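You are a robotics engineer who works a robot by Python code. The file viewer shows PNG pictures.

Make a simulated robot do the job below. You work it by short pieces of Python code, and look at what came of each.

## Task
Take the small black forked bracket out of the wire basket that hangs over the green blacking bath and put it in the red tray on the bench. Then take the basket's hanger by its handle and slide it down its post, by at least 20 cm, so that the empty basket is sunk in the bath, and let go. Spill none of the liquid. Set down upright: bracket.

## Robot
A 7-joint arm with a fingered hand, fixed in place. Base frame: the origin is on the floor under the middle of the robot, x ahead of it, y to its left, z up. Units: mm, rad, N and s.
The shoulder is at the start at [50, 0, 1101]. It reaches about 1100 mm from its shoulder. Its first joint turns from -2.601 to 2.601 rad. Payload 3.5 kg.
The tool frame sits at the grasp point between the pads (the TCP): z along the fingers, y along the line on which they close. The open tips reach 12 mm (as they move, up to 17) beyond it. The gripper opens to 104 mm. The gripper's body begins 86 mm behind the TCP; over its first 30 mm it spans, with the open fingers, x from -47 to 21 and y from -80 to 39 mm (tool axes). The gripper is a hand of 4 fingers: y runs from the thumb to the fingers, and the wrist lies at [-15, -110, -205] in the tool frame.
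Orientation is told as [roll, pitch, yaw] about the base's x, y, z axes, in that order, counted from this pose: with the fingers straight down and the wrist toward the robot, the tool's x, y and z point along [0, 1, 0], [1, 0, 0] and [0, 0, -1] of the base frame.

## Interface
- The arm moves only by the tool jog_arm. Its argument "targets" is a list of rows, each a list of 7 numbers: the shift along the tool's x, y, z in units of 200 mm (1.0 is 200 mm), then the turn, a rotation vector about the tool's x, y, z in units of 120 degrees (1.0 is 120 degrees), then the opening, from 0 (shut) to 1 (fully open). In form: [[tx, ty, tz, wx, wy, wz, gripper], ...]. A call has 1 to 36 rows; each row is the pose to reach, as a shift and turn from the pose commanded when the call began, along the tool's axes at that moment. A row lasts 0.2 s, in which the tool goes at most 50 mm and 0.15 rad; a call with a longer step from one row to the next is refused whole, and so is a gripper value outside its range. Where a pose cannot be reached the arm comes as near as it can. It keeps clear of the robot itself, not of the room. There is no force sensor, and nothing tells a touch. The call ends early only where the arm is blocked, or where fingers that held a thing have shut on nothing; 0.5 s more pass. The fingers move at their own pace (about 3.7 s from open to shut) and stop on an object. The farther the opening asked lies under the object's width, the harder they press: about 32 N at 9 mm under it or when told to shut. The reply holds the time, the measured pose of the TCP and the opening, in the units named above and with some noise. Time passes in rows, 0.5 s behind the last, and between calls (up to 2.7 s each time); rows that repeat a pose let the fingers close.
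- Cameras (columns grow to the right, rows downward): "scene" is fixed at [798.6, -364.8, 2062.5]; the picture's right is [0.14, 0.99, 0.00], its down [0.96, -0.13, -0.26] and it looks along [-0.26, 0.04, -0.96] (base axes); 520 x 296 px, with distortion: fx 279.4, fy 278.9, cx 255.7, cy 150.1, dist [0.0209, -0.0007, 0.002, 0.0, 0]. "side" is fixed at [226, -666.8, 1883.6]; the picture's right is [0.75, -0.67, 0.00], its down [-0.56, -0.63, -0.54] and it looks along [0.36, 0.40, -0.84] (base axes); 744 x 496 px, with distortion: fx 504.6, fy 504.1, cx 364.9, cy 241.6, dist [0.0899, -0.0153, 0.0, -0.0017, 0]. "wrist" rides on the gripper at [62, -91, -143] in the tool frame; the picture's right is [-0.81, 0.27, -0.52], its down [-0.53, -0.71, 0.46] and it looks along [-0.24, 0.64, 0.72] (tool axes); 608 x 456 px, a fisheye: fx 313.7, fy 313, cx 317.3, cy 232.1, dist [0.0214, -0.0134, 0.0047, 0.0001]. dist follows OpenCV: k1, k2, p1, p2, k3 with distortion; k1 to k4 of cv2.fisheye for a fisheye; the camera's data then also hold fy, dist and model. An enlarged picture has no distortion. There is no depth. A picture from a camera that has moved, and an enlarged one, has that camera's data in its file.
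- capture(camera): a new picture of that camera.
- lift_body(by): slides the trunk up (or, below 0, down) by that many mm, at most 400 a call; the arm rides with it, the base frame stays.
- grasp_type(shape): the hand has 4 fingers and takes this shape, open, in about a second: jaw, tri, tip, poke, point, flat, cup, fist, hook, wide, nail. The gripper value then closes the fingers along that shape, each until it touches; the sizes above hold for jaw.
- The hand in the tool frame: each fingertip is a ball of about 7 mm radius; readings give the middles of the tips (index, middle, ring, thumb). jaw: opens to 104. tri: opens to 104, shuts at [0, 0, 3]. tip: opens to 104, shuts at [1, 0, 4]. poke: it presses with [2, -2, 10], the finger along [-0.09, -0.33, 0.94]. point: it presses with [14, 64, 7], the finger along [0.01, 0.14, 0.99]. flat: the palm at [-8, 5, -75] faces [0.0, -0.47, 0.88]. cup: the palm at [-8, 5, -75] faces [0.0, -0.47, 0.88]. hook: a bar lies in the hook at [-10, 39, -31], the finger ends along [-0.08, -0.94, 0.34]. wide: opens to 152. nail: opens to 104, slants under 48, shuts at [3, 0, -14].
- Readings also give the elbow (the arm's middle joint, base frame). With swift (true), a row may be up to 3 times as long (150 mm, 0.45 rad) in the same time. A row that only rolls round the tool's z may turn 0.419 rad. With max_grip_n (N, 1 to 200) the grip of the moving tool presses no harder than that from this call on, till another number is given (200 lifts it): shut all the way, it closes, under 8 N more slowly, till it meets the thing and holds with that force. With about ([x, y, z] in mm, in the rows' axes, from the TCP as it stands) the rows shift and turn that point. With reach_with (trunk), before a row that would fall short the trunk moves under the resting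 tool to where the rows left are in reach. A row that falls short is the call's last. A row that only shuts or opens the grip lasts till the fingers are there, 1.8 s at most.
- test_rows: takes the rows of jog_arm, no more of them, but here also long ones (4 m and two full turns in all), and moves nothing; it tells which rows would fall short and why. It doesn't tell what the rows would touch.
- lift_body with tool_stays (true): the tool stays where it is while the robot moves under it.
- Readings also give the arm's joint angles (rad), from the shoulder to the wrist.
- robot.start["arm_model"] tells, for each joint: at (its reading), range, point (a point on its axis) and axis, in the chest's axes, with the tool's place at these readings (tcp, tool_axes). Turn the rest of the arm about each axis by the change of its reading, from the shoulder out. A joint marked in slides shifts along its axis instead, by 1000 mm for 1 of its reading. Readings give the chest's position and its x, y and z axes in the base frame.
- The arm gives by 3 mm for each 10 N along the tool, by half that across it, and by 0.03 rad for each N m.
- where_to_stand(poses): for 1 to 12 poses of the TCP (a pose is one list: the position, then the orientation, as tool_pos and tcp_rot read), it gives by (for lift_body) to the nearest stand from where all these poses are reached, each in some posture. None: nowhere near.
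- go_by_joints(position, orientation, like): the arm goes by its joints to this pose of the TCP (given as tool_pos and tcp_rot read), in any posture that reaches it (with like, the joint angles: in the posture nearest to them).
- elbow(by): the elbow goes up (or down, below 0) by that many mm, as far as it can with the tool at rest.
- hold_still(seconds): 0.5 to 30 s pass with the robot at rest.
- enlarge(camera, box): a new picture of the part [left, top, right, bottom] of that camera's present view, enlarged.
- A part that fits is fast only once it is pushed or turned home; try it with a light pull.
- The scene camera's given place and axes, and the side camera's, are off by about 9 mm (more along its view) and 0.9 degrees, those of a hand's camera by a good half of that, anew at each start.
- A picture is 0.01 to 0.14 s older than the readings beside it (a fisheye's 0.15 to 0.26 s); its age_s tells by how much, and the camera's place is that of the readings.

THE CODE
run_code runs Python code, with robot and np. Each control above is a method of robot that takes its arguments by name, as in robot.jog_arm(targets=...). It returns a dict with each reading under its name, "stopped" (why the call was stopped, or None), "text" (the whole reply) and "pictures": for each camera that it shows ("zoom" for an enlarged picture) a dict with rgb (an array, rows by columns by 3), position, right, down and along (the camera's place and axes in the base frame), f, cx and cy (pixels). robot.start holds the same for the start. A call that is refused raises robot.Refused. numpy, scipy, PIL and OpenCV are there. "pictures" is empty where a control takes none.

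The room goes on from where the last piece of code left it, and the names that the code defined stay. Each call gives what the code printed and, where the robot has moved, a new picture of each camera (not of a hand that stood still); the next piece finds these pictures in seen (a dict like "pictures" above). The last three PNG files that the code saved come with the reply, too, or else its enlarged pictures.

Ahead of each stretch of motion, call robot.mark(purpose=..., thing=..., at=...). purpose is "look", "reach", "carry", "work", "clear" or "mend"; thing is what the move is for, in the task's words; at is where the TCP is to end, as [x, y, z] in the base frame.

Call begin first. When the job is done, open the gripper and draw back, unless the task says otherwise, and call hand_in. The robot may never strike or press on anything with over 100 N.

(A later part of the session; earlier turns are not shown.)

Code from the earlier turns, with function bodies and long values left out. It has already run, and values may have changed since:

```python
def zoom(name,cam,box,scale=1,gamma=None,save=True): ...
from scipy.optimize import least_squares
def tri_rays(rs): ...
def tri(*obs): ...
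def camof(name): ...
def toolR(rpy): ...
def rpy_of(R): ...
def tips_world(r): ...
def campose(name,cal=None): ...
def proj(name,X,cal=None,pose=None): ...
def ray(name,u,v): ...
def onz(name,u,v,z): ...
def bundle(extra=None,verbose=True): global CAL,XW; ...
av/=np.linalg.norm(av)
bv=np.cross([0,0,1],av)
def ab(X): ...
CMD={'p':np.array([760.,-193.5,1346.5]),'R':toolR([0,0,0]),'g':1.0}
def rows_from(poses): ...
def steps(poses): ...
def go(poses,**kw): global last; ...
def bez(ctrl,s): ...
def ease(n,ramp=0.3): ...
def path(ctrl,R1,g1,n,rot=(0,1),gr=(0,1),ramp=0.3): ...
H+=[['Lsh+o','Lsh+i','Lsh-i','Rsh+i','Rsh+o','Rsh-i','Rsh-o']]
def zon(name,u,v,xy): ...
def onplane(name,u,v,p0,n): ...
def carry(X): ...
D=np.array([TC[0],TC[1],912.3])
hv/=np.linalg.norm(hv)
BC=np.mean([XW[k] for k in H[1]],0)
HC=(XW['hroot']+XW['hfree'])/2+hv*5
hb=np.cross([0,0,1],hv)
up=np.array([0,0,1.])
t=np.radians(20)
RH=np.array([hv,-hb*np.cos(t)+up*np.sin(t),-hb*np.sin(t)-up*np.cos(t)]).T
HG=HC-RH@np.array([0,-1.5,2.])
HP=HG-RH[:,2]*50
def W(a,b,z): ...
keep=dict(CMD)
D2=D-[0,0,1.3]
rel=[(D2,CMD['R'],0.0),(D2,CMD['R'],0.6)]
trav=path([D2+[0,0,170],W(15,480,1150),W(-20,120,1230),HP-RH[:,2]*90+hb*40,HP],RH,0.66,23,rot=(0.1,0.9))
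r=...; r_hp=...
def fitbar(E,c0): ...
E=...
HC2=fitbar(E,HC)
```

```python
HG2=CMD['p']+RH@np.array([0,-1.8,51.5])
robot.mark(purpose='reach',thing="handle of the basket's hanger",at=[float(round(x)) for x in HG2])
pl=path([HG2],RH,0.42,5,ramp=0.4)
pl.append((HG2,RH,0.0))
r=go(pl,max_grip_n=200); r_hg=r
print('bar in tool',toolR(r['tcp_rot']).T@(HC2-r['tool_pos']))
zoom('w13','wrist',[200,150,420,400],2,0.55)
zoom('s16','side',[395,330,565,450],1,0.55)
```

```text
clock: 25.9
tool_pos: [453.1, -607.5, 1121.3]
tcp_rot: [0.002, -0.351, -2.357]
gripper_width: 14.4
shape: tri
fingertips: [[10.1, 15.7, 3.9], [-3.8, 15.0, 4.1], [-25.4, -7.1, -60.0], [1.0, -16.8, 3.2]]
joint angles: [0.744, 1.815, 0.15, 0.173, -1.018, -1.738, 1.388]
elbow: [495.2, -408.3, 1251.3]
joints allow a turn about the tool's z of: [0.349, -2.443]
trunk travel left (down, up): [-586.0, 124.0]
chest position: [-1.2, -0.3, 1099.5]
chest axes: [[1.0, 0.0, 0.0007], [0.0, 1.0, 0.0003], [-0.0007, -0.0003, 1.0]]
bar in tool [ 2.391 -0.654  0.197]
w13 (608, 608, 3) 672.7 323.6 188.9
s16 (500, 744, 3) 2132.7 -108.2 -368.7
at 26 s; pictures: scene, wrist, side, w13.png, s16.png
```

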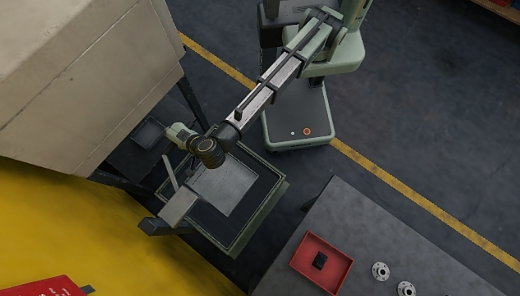

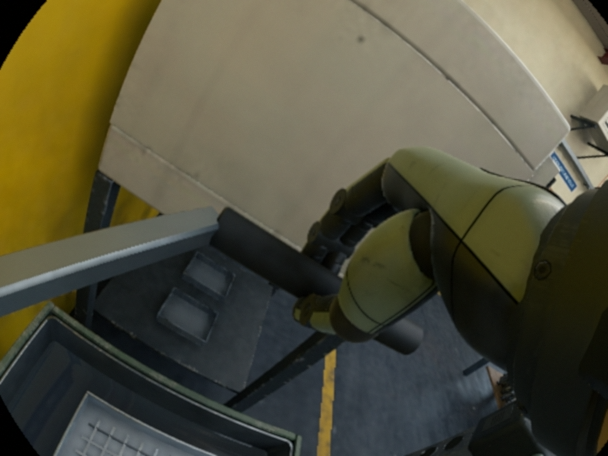

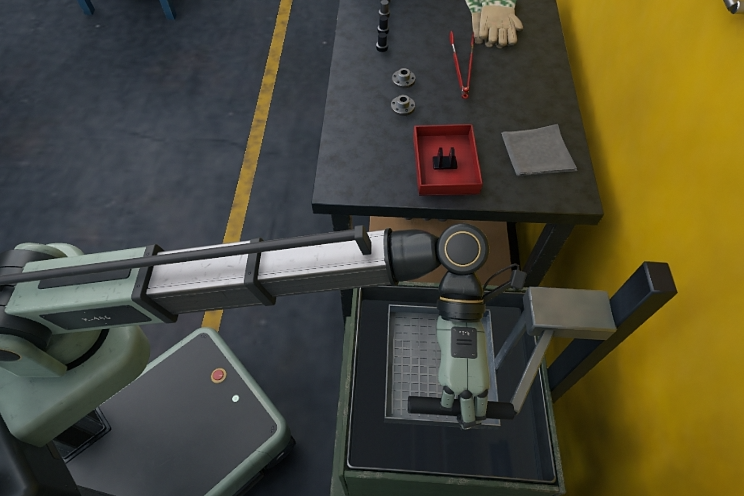

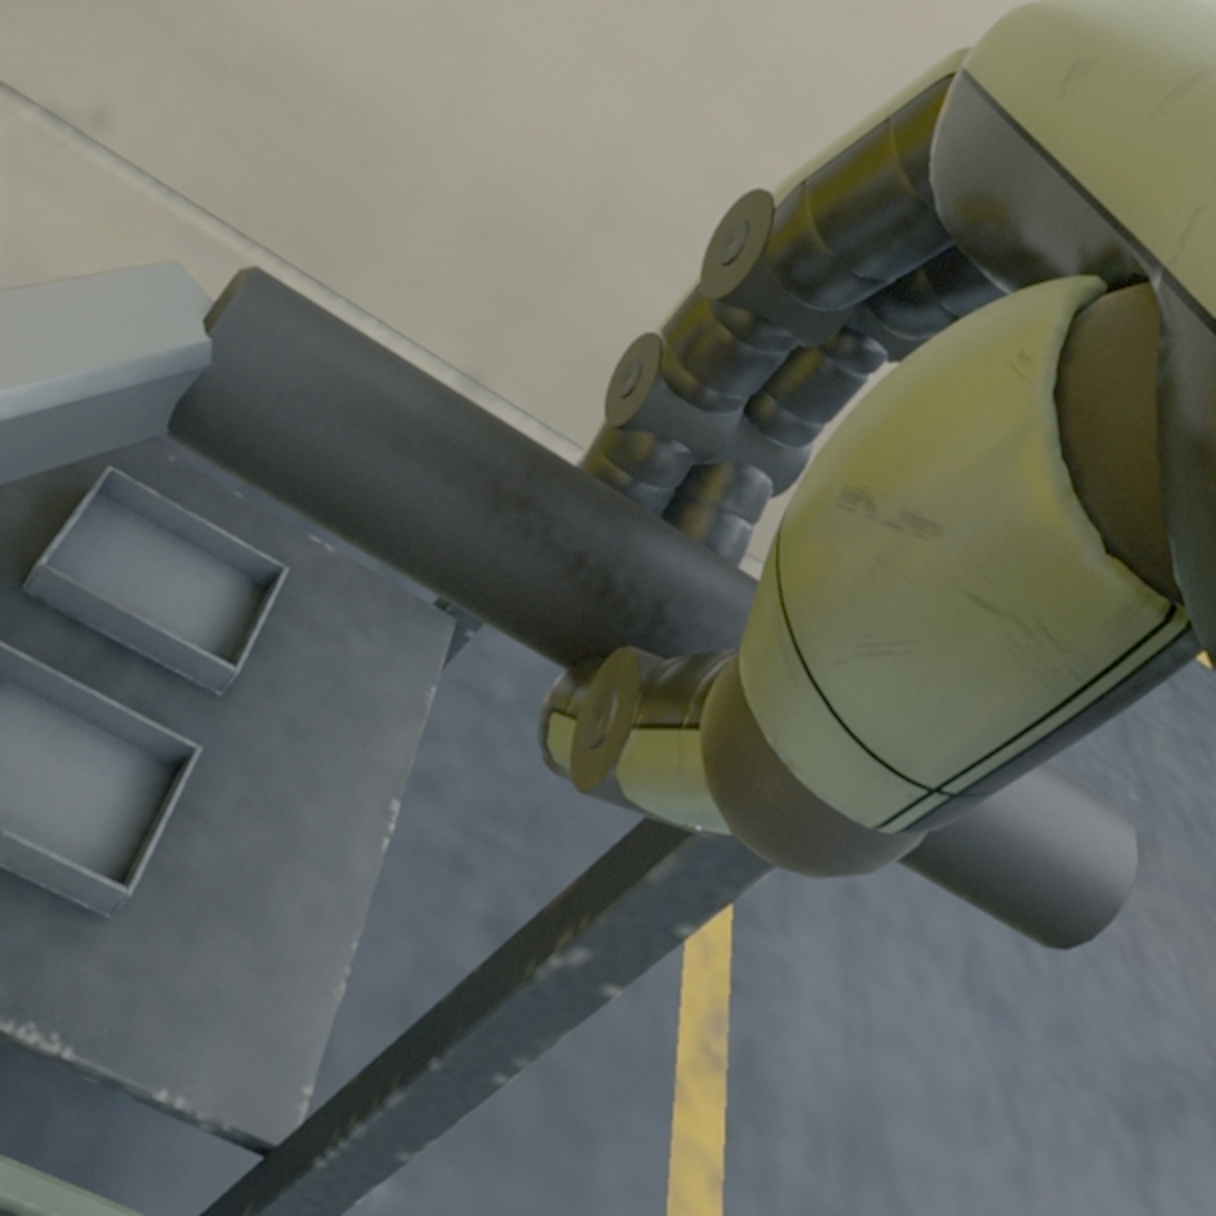

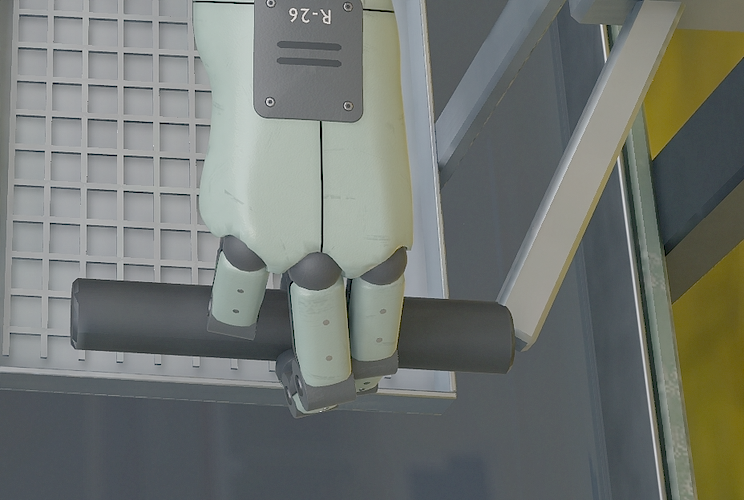

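```python
robot.mark(purpose='work',thing="handle of the basket's hanger",at=[float(round(x)) for x in HG2-[0,0,220]])
pl=path([HG2-[0,0,85]],RH,0.0,10,ramp=0.3)
r=go(pl); r_s1=r
zoom('w14','wrist',[200,150,420,400],2,0.55)
zoom('s17','side',[360,280,620,470],2,0.6)
```

```text
clock: 28.4
tool_pos: [452.5, -609.1, 1043.2]
tcp_rot: [0.003, -0.358, -2.356]
gripper_width: 15.0
shape: tri
fingertips: [[11.2, 15.3, 3.8], [-8.3, 16.1, 3.9], [-25.8, -4.3, -66.1], [0.7, -15.9, 1.8]]
joint angles: [0.742, 1.705, 0.143, 0.164, -1.012, -1.677, 1.482]
elbow: [493.2, -407.3, 1183.1]
joints allow a turn about the tool's z of: [0.524, -2.793]
trunk travel left (down, up): [-586.0, 124.0]
chest position: [-0.4, -0.7, 1101.7]
chest axes: [[1.0, 0.0, 0.0012], [0.0, 1.0, -0.0003], [-0.0012, 0.0003, 1.0]]
w14 (608, 608, 3) 672.7 323.6 188.9
s17 (500, 744, 3) 1349.2 43.8 -100.8
at 28 s; pictures: scene, wrist, side, w14.png, s17.png
```

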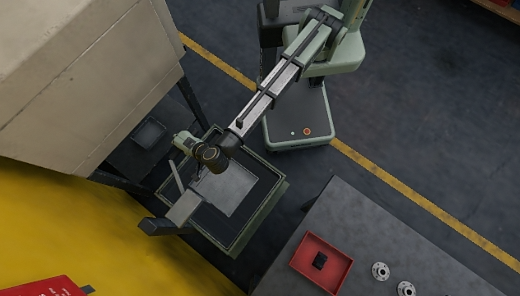

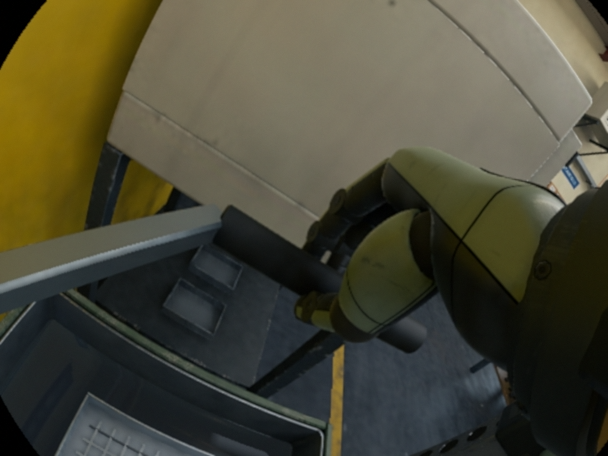

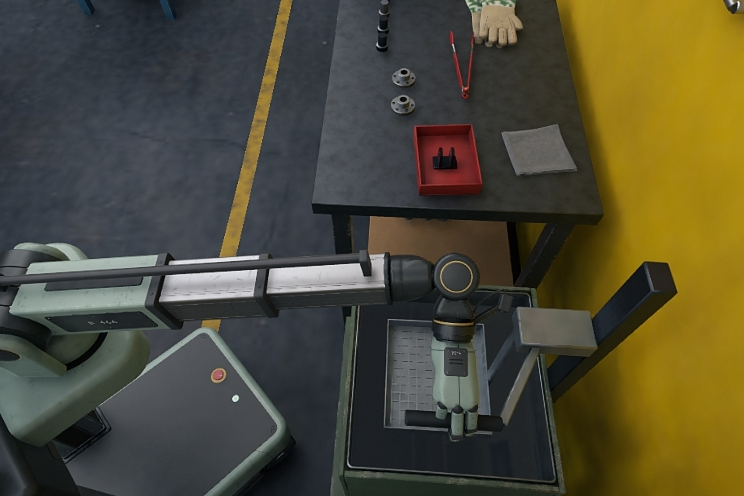

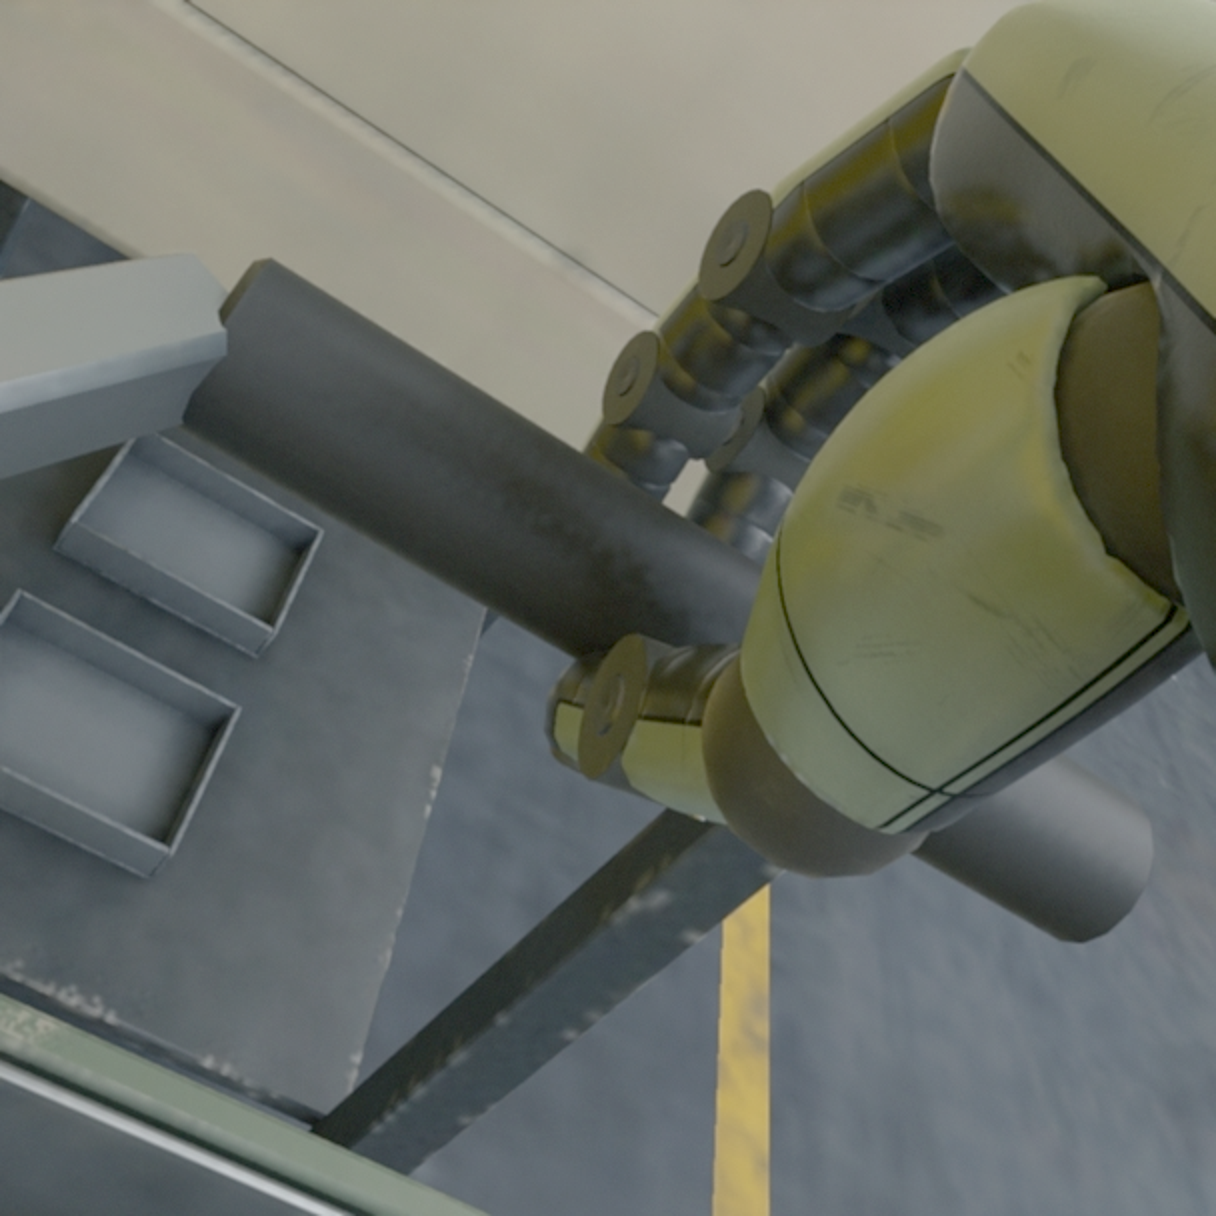

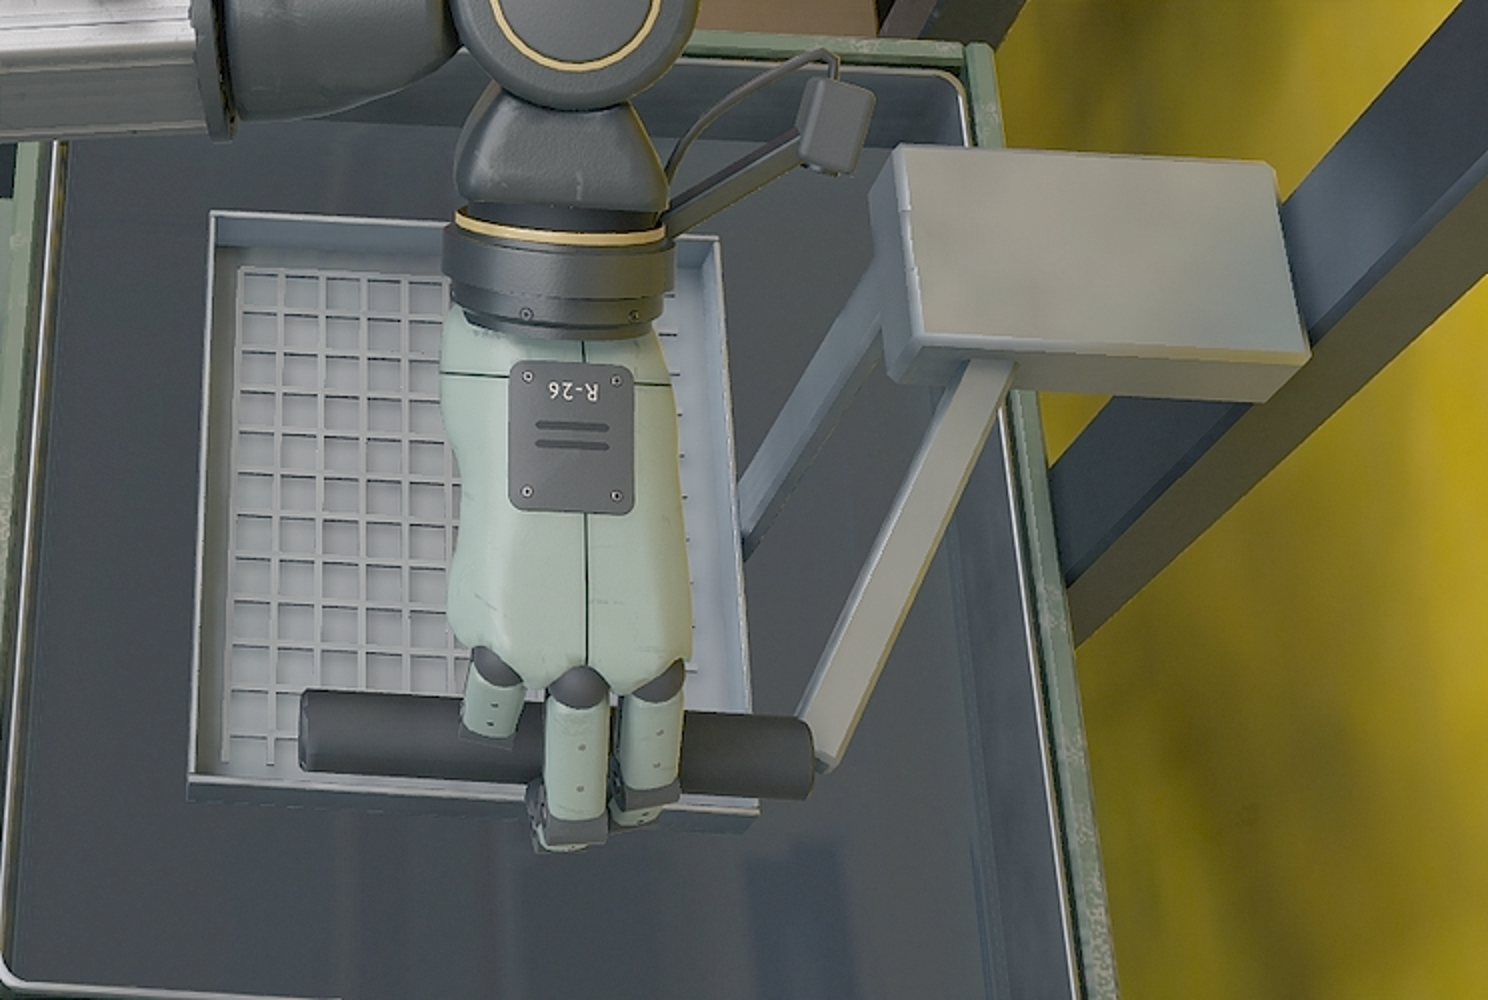

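```python
car0=tri(('s15',878,463),('c8',388,366))[0]; print(car0,tri(('s15',878,463),('c8',388,366))[1])
car0=onz('s15',878,463,car0[2]); z,e=zon('s17',1310,355,car0); print('travel',car0[2]-z,e)
robot.mark(purpose='work',thing="handle of the basket's hanger",at=[float(round(x)) for x in HG2-[0,0,219]])
pl=path([HG2-[0,0,226]],RH,0.0,25,ramp=0.15)
r=go(pl); r_s2=r
zoom('w15','wrist',[200,150,420,400],2,0.55)
zoom('s18','side',[360,280,620,470],2,0.6)
zoom('c9','scene',[130,165,220,245],2,0.6)
```

```text
[ 709.181 -682.617 1142.752] [0.3, 0.3]
travel 77.14019193032254 0.44375619857089055
clock: 33.6
tool_pos: [451.4, -610.7, 902.6]
tcp_rot: [-0.026, -0.342, -2.35]
gripper_width: 6.0
shape: tri
fingertips: [[12.0, 7.4, 3.2], [-10.1, -0.8, -0.5], [-25.8, -4.3, -66.1], [4.1, -0.7, -1.0]]
joint angles: [0.749, 1.511, 0.143, 0.164, -0.988, -1.585, 1.62]
elbow: [491.6, -415.2, 1065.9]
joints allow a turn about the tool's z of: [0.873, -3.84]
trunk travel left (down, up): [-586.0, 124.0]
chest position: [-1.7, -0.5, 1102.4]
chest axes: [[1.0, -0.0001, 0.0016], [0.0001, 1.0, 0.0005], [-0.0016, -0.0005, 1.0]]
w15 (608, 608, 3) 672.7 323.6 188.9
s18 (500, 744, 3) 1349.2 43.8 -100.8
c9 (295, 520, 3) 1033.2 557.1 -54.7
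at 34 s; pictures: scene, wrist, side, w15.png, s18.png, c9.png
```

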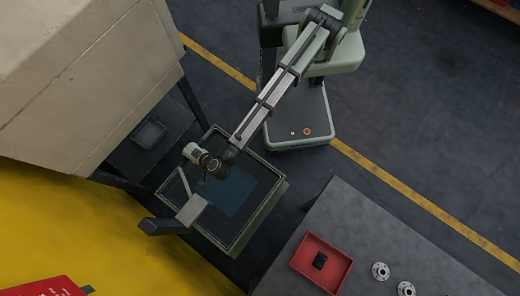

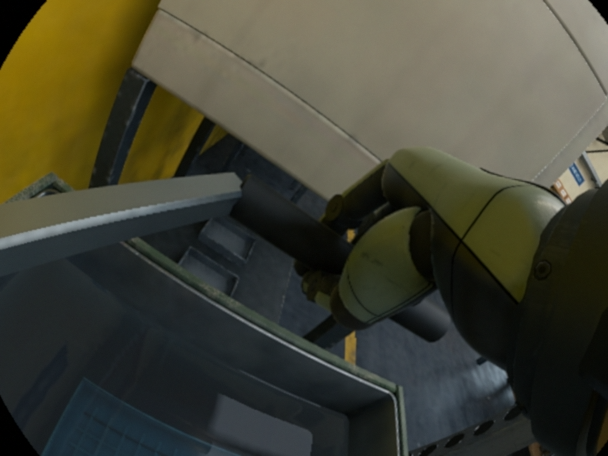

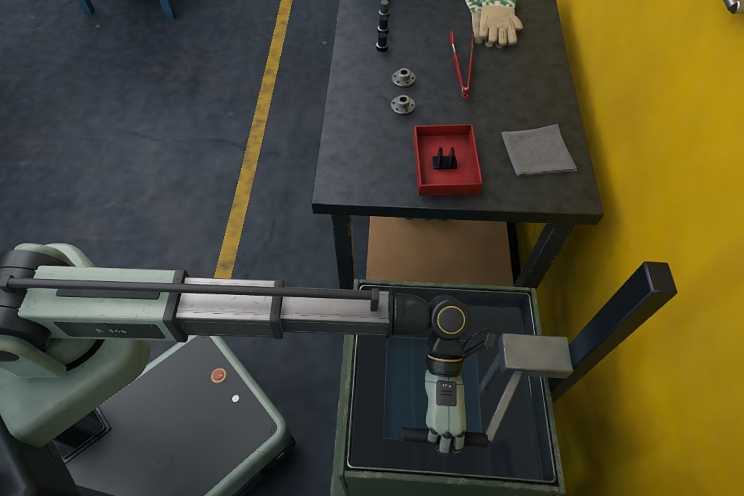

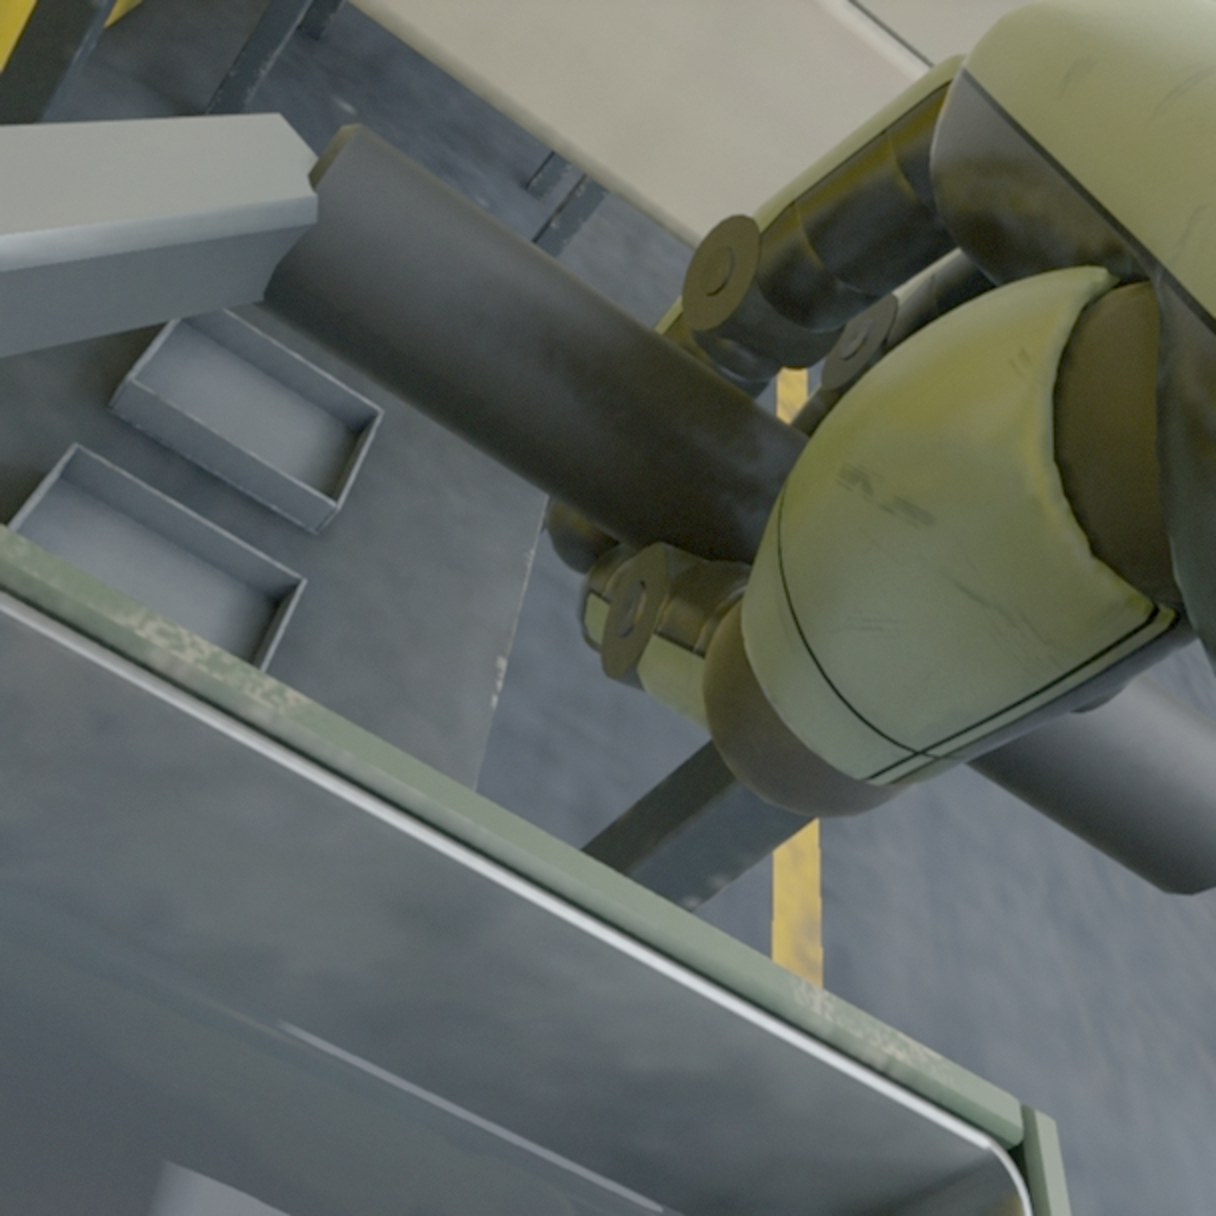

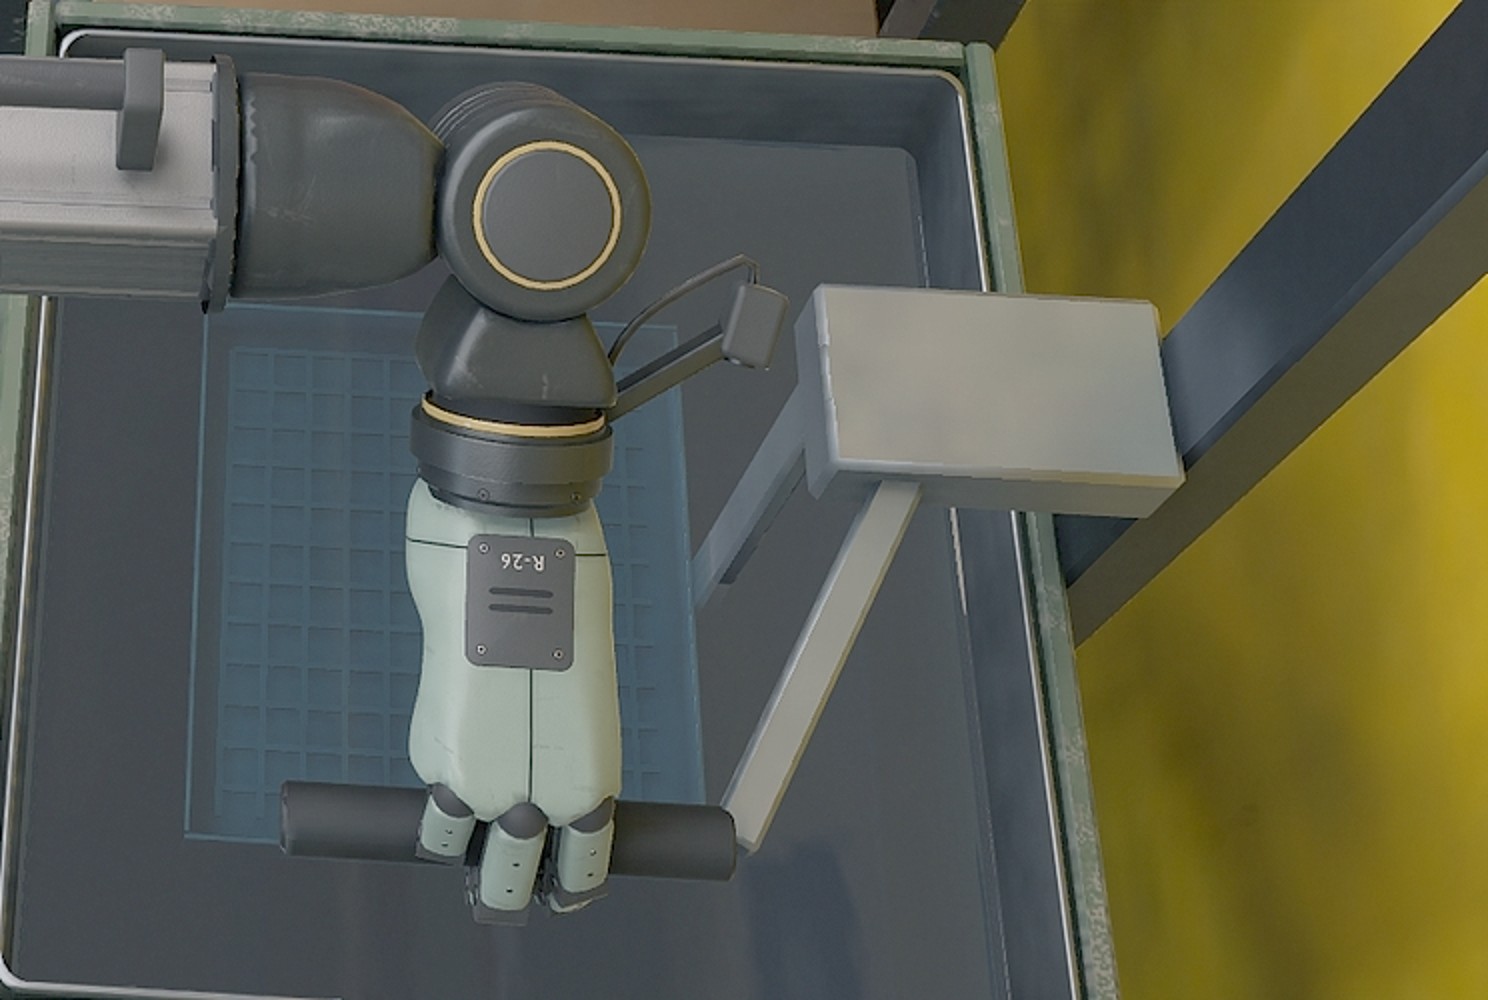

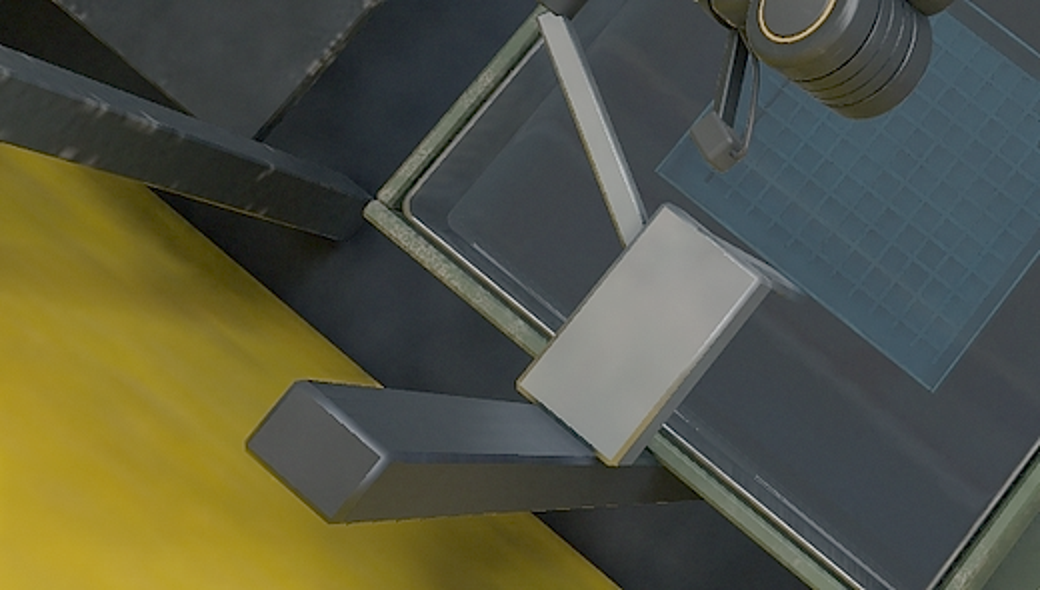

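```python
z,e=zon('s18',1185,480,car0); print('travel side',car0[2]-z,e)
c0=onz('c8',388,366,car0[2]); z,e=zon('c9',516,385,c0); print('travel scene',c0[2]-z,e)
E=[('w15',362,126),('w15',660,336),('w15',266,303),('w15',545,492),('s18',290,782),('s18',720,806),('s18',290,854),('s18',722,880)]
h=fitbar(E,HC2-[0,0,200]); print(h,HC2[2]-h[2]); print('bar in tool',toolR(r_s2['tcp_rot']).T@(h-r_s2['tool_pos']))
print(CMD['p'],CMD['p']-r_s2['tool_pos'])
```

```text
travel side 196.4643138488583 1.2254375423338149
travel scene 193.56299678495907 0.06236477734746467
[-0.51   5.264 11.425] [ 0.084 -0.101 -0.48   0.464  0.047 -0.031 -0.255  0.272]
[ 454.819 -609.168  926.159] 194.73604544746945
bar in tool [  0.748   4.611 -23.393]
[ 455.241 -608.741  896.52 ] [ 3.841  1.959 -6.08 ]
at 34 s; pictures: none, as the robot has not moved
```

```python
T=CMD['p']-[0,0,21]
robot.mark(purpose='work',thing="handle of the basket's hanger",at=[float(round(x)) for x in T+[0,0,6]])
pl=path([T],RH,0.0,5,ramp=0.3)
r=go(pl); r_s3=r
zoom('w16','wrist',[200,150,420,400],2,0.55)
zoom('s19','side',[360,280,620,470],2,0.6)
zoom('c10','scene',[130,165,220,245],2,0.6)
```

```text
clock: 35.2
tool_pos: [450.2, -609.9, 880.7]
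tcp_rot: [-0.026, -0.342, -2.352]
gripper_width: 6.0
shape: tri
fingertips: [[12.0, 7.4, 3.2], [-10.1, -0.8, -0.5], [-25.8, -4.3, -66.1], [4.1, -0.7, -1.0]]
joint angles: [0.749, 1.48, 0.145, 0.164, -0.986, -1.569, 1.648]
elbow: [494.9, -413.8, 1046.2]
joints allow a turn about the tool's z of: [0.873, -3.84]
trunk travel left (down, up): [-586.0, 124.0]
chest position: [-1.7, -0.6, 1102.4]
chest axes: [[1.0, -0.0001, 0.0017], [0.0001, 1.0, 0.0006], [-0.0017, -0.0006, 1.0]]
w16 (608, 608, 3) 672.7 323.6 188.9
s19 (500, 744, 3) 1349.2 43.8 -100.8
c10 (295, 520, 3) 1033.2 557.1 -54.7
at 35 s; pictures: scene, wrist, side, w16.png, s19.png, c10.png
```

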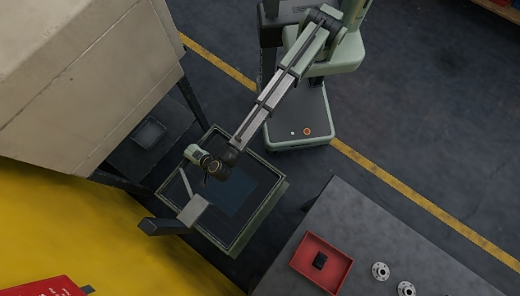

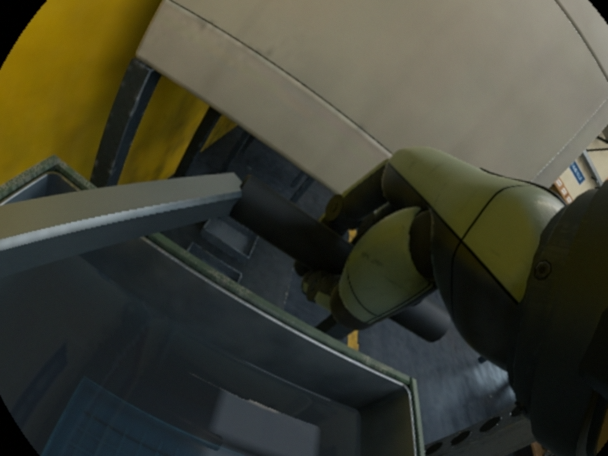

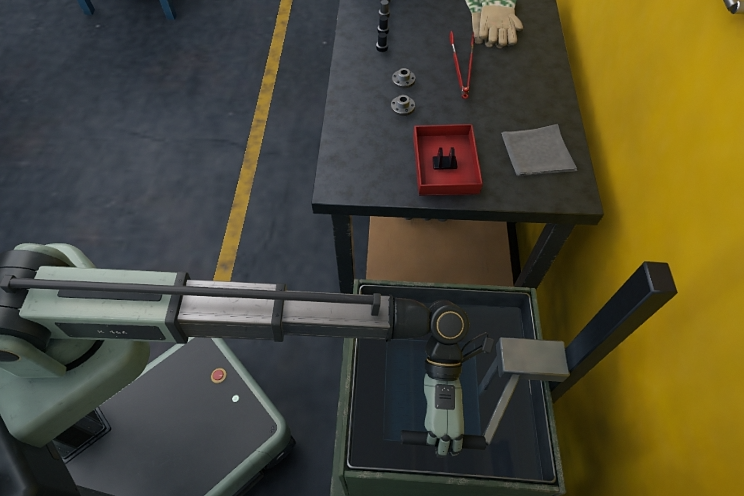

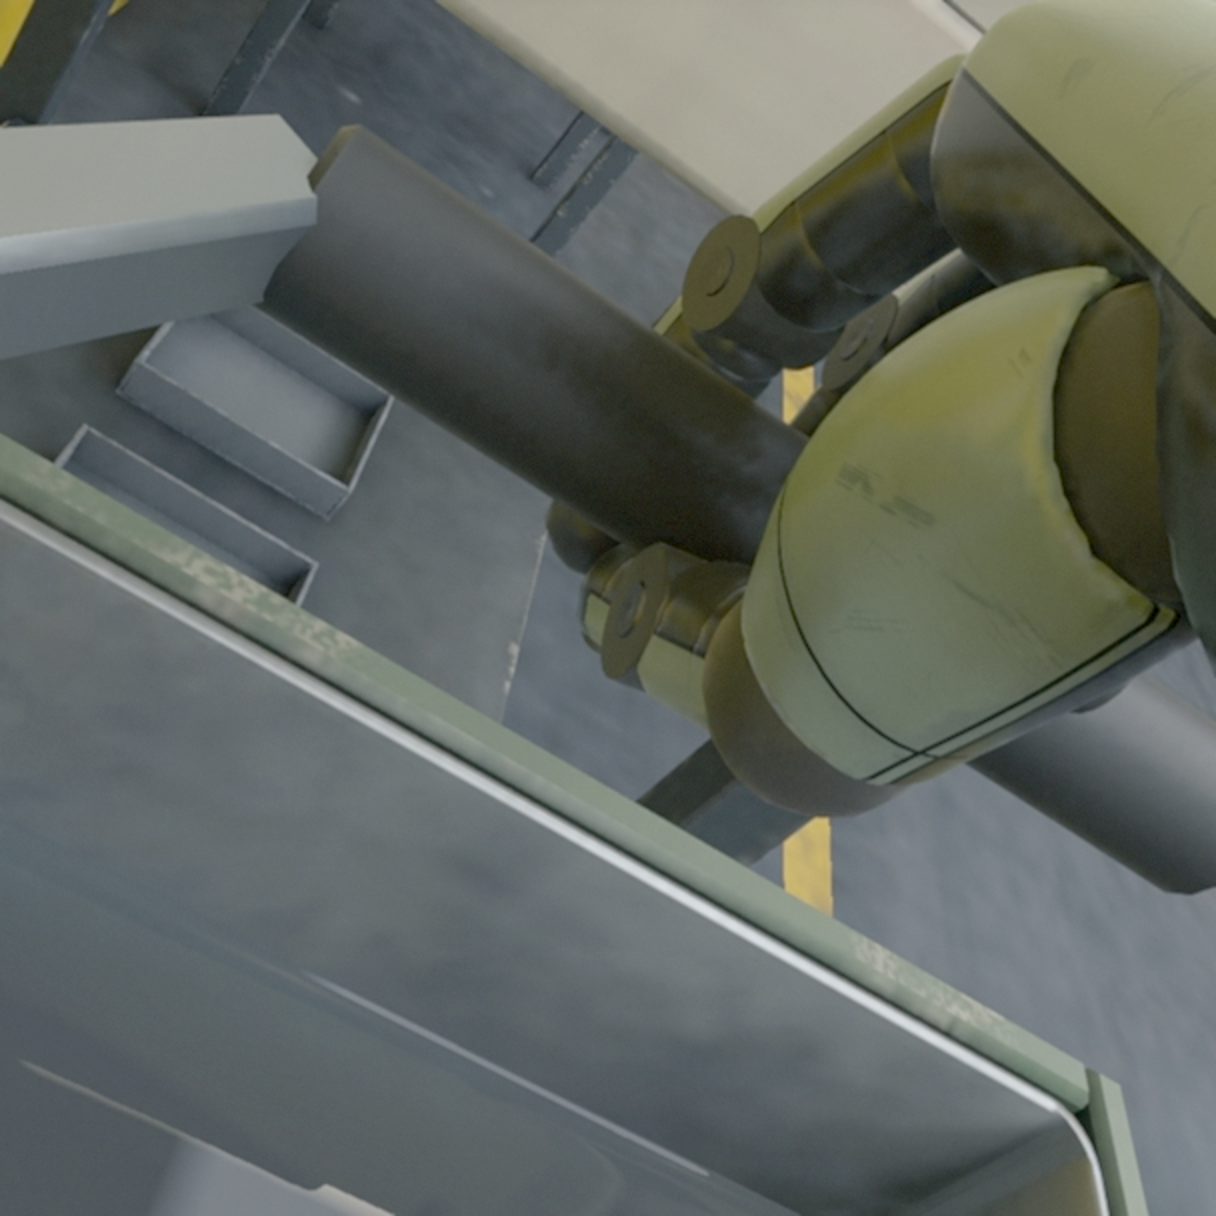

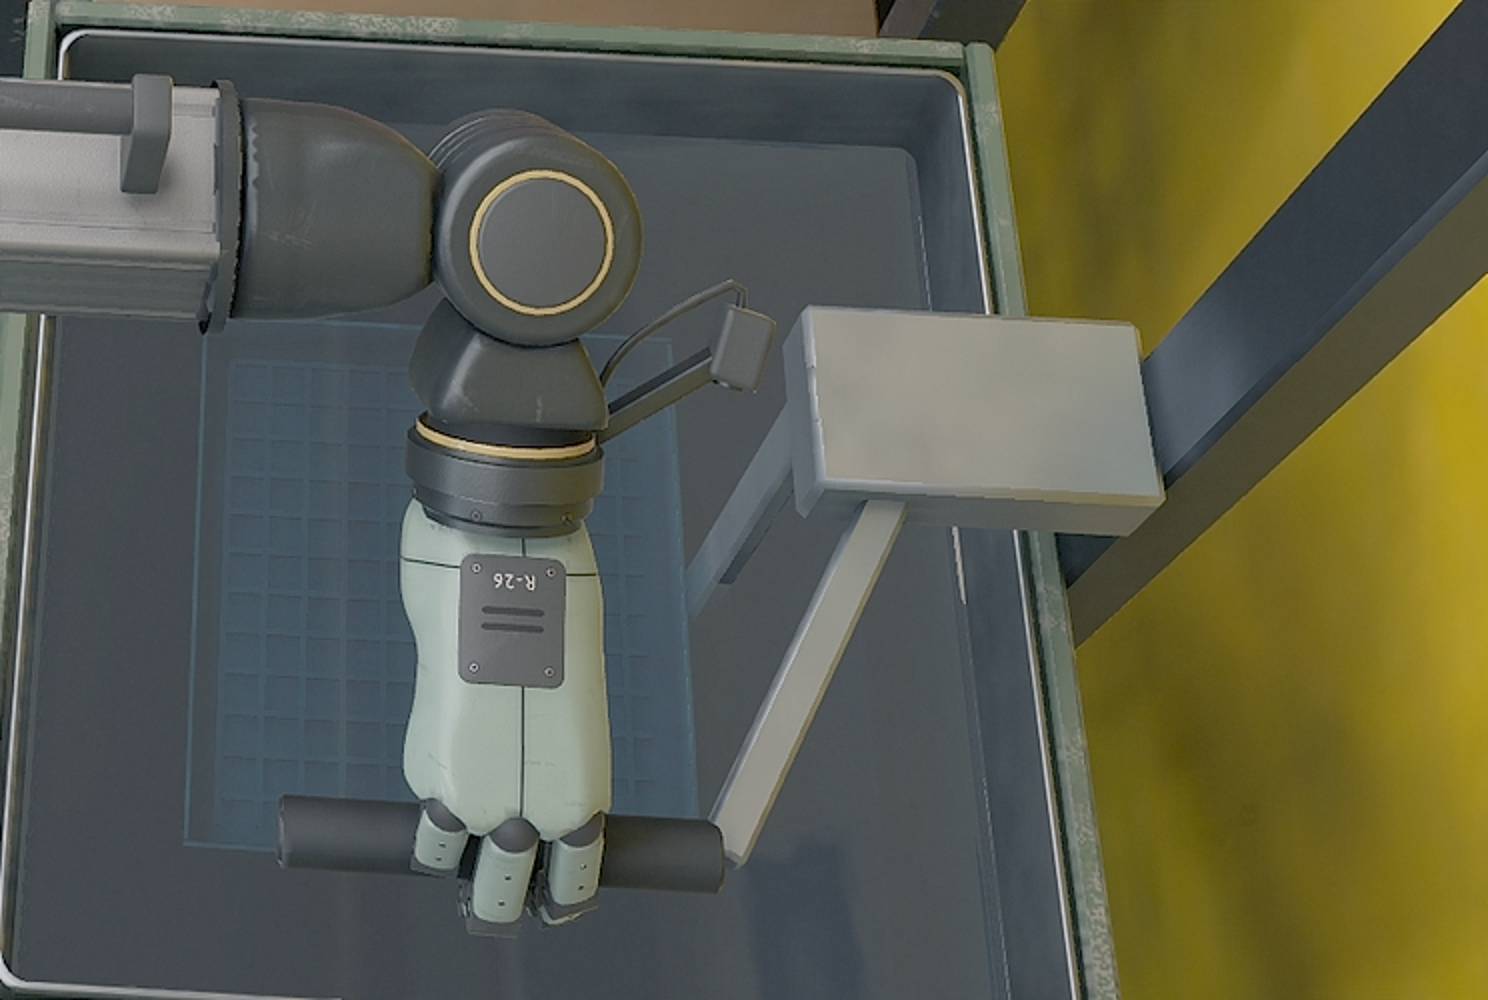

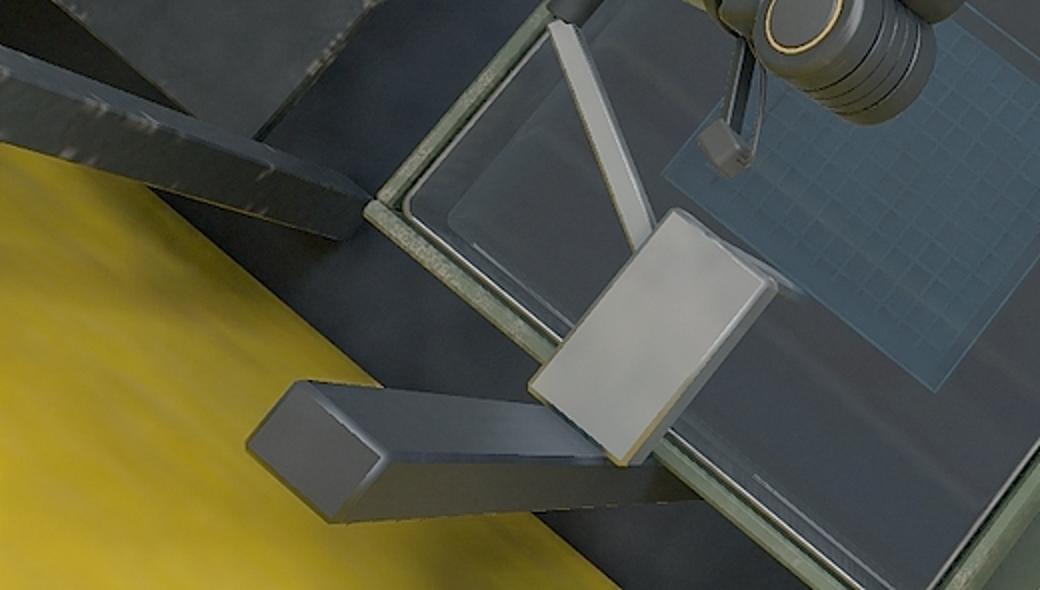

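```python
z,e=zon('s19',1166,499,car0); print('travel side',car0[2]-z,e)
z,e=zon('c10',527,387,c0); print('travel scene',c0[2]-z,e)
U=CMD['p']+[0,0,5]; END=U-RH[:,2]*150-hv*25
robot.mark(purpose='clear',thing="handle of the basket's hanger",at=[float(round(x)) for x in END])
r=go([(U,RH,0.1),(U,RH,0.62)])
ft=np.array(r['fingertips'])
if r['stopped'] is None and min(ft[0,1],ft[1,1])>29 and ft[3,1]<-24:
    r=go(path([U-RH[:,2]*90,END],RH,1.0,8,gr=(0,0.6),ramp=0.4))
zoom('s20','side',[360,280,620,470],2,0.6)
zoom('c11','scene',[130,165,220,245],2,0.6)
zoom('c12','scene',[125,105,385,296],2,0.7)
```

```text
travel side 217.12802064687162 1.360806964493676
travel scene 214.1285255074588 0.25688570997399746
clock: 37.6
tool_pos: [456.2, -605.5, 883.8]
tcp_rot: [-0.003, -0.352, -2.354]
gripper_width: 63.9
shape: tri
fingertips: [[9.2, 39.0, 5.0], [-9.0, 39.0, 4.1], [-24.6, -7.5, -53.5], [0.2, -39.6, 3.2]]
joint angles: [0.738, 1.482, 0.143, 0.162, -0.997, -1.562, 1.667]
elbow: [496.2, -404.1, 1046.6]
joints allow a turn about the tool's z of: [0.873, -3.84]
trunk travel left (down, up): [-586.0, 124.0]
chest position: [0.1, -0.0, 1100.1]
chest axes: [[1.0, 0.0, 0.0005], [0.0, 1.0, -0.0002], [-0.0005, 0.0002, 1.0]]
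clock: 39.7
tool_pos: [473.9, -555.1, 1023.9]
tcp_rot: [0.001, -0.348, -2.352]
gripper_width: 98.4
shape: tri
fingertips: [[9.0, 57.4, 3.0], [-7.7, 59.1, 3.7], [-24.6, -7.1, -55.5], [-0.2, -58.7, 2.1]]
joint angles: [0.663, 1.684, 0.133, 0.152, -1.004, -1.73, 1.539]
elbow: [508.3, -359.5, 1168.2]
joints allow a turn about the tool's z of: [0.524, -2.793]
trunk travel left (down, up): [-586.0, 124.0]
chest position: [0.1, -0.5, 1100.1]
chest axes: [[1.0, 0.0, 0.0004], [0.0, 1.0, 0.0002], [-0.0004, -0.0002, 1.0]]
s20 (500, 744, 3) 1349.2 43.8 -100.8
c11 (295, 520, 3) 1033.2 557.1 -54.7
c12 (295, 520, 3) 434.1 260.9 70.1
at 40 s; pictures: scene, wrist, side, s20.png, c11.png, c12.png
```

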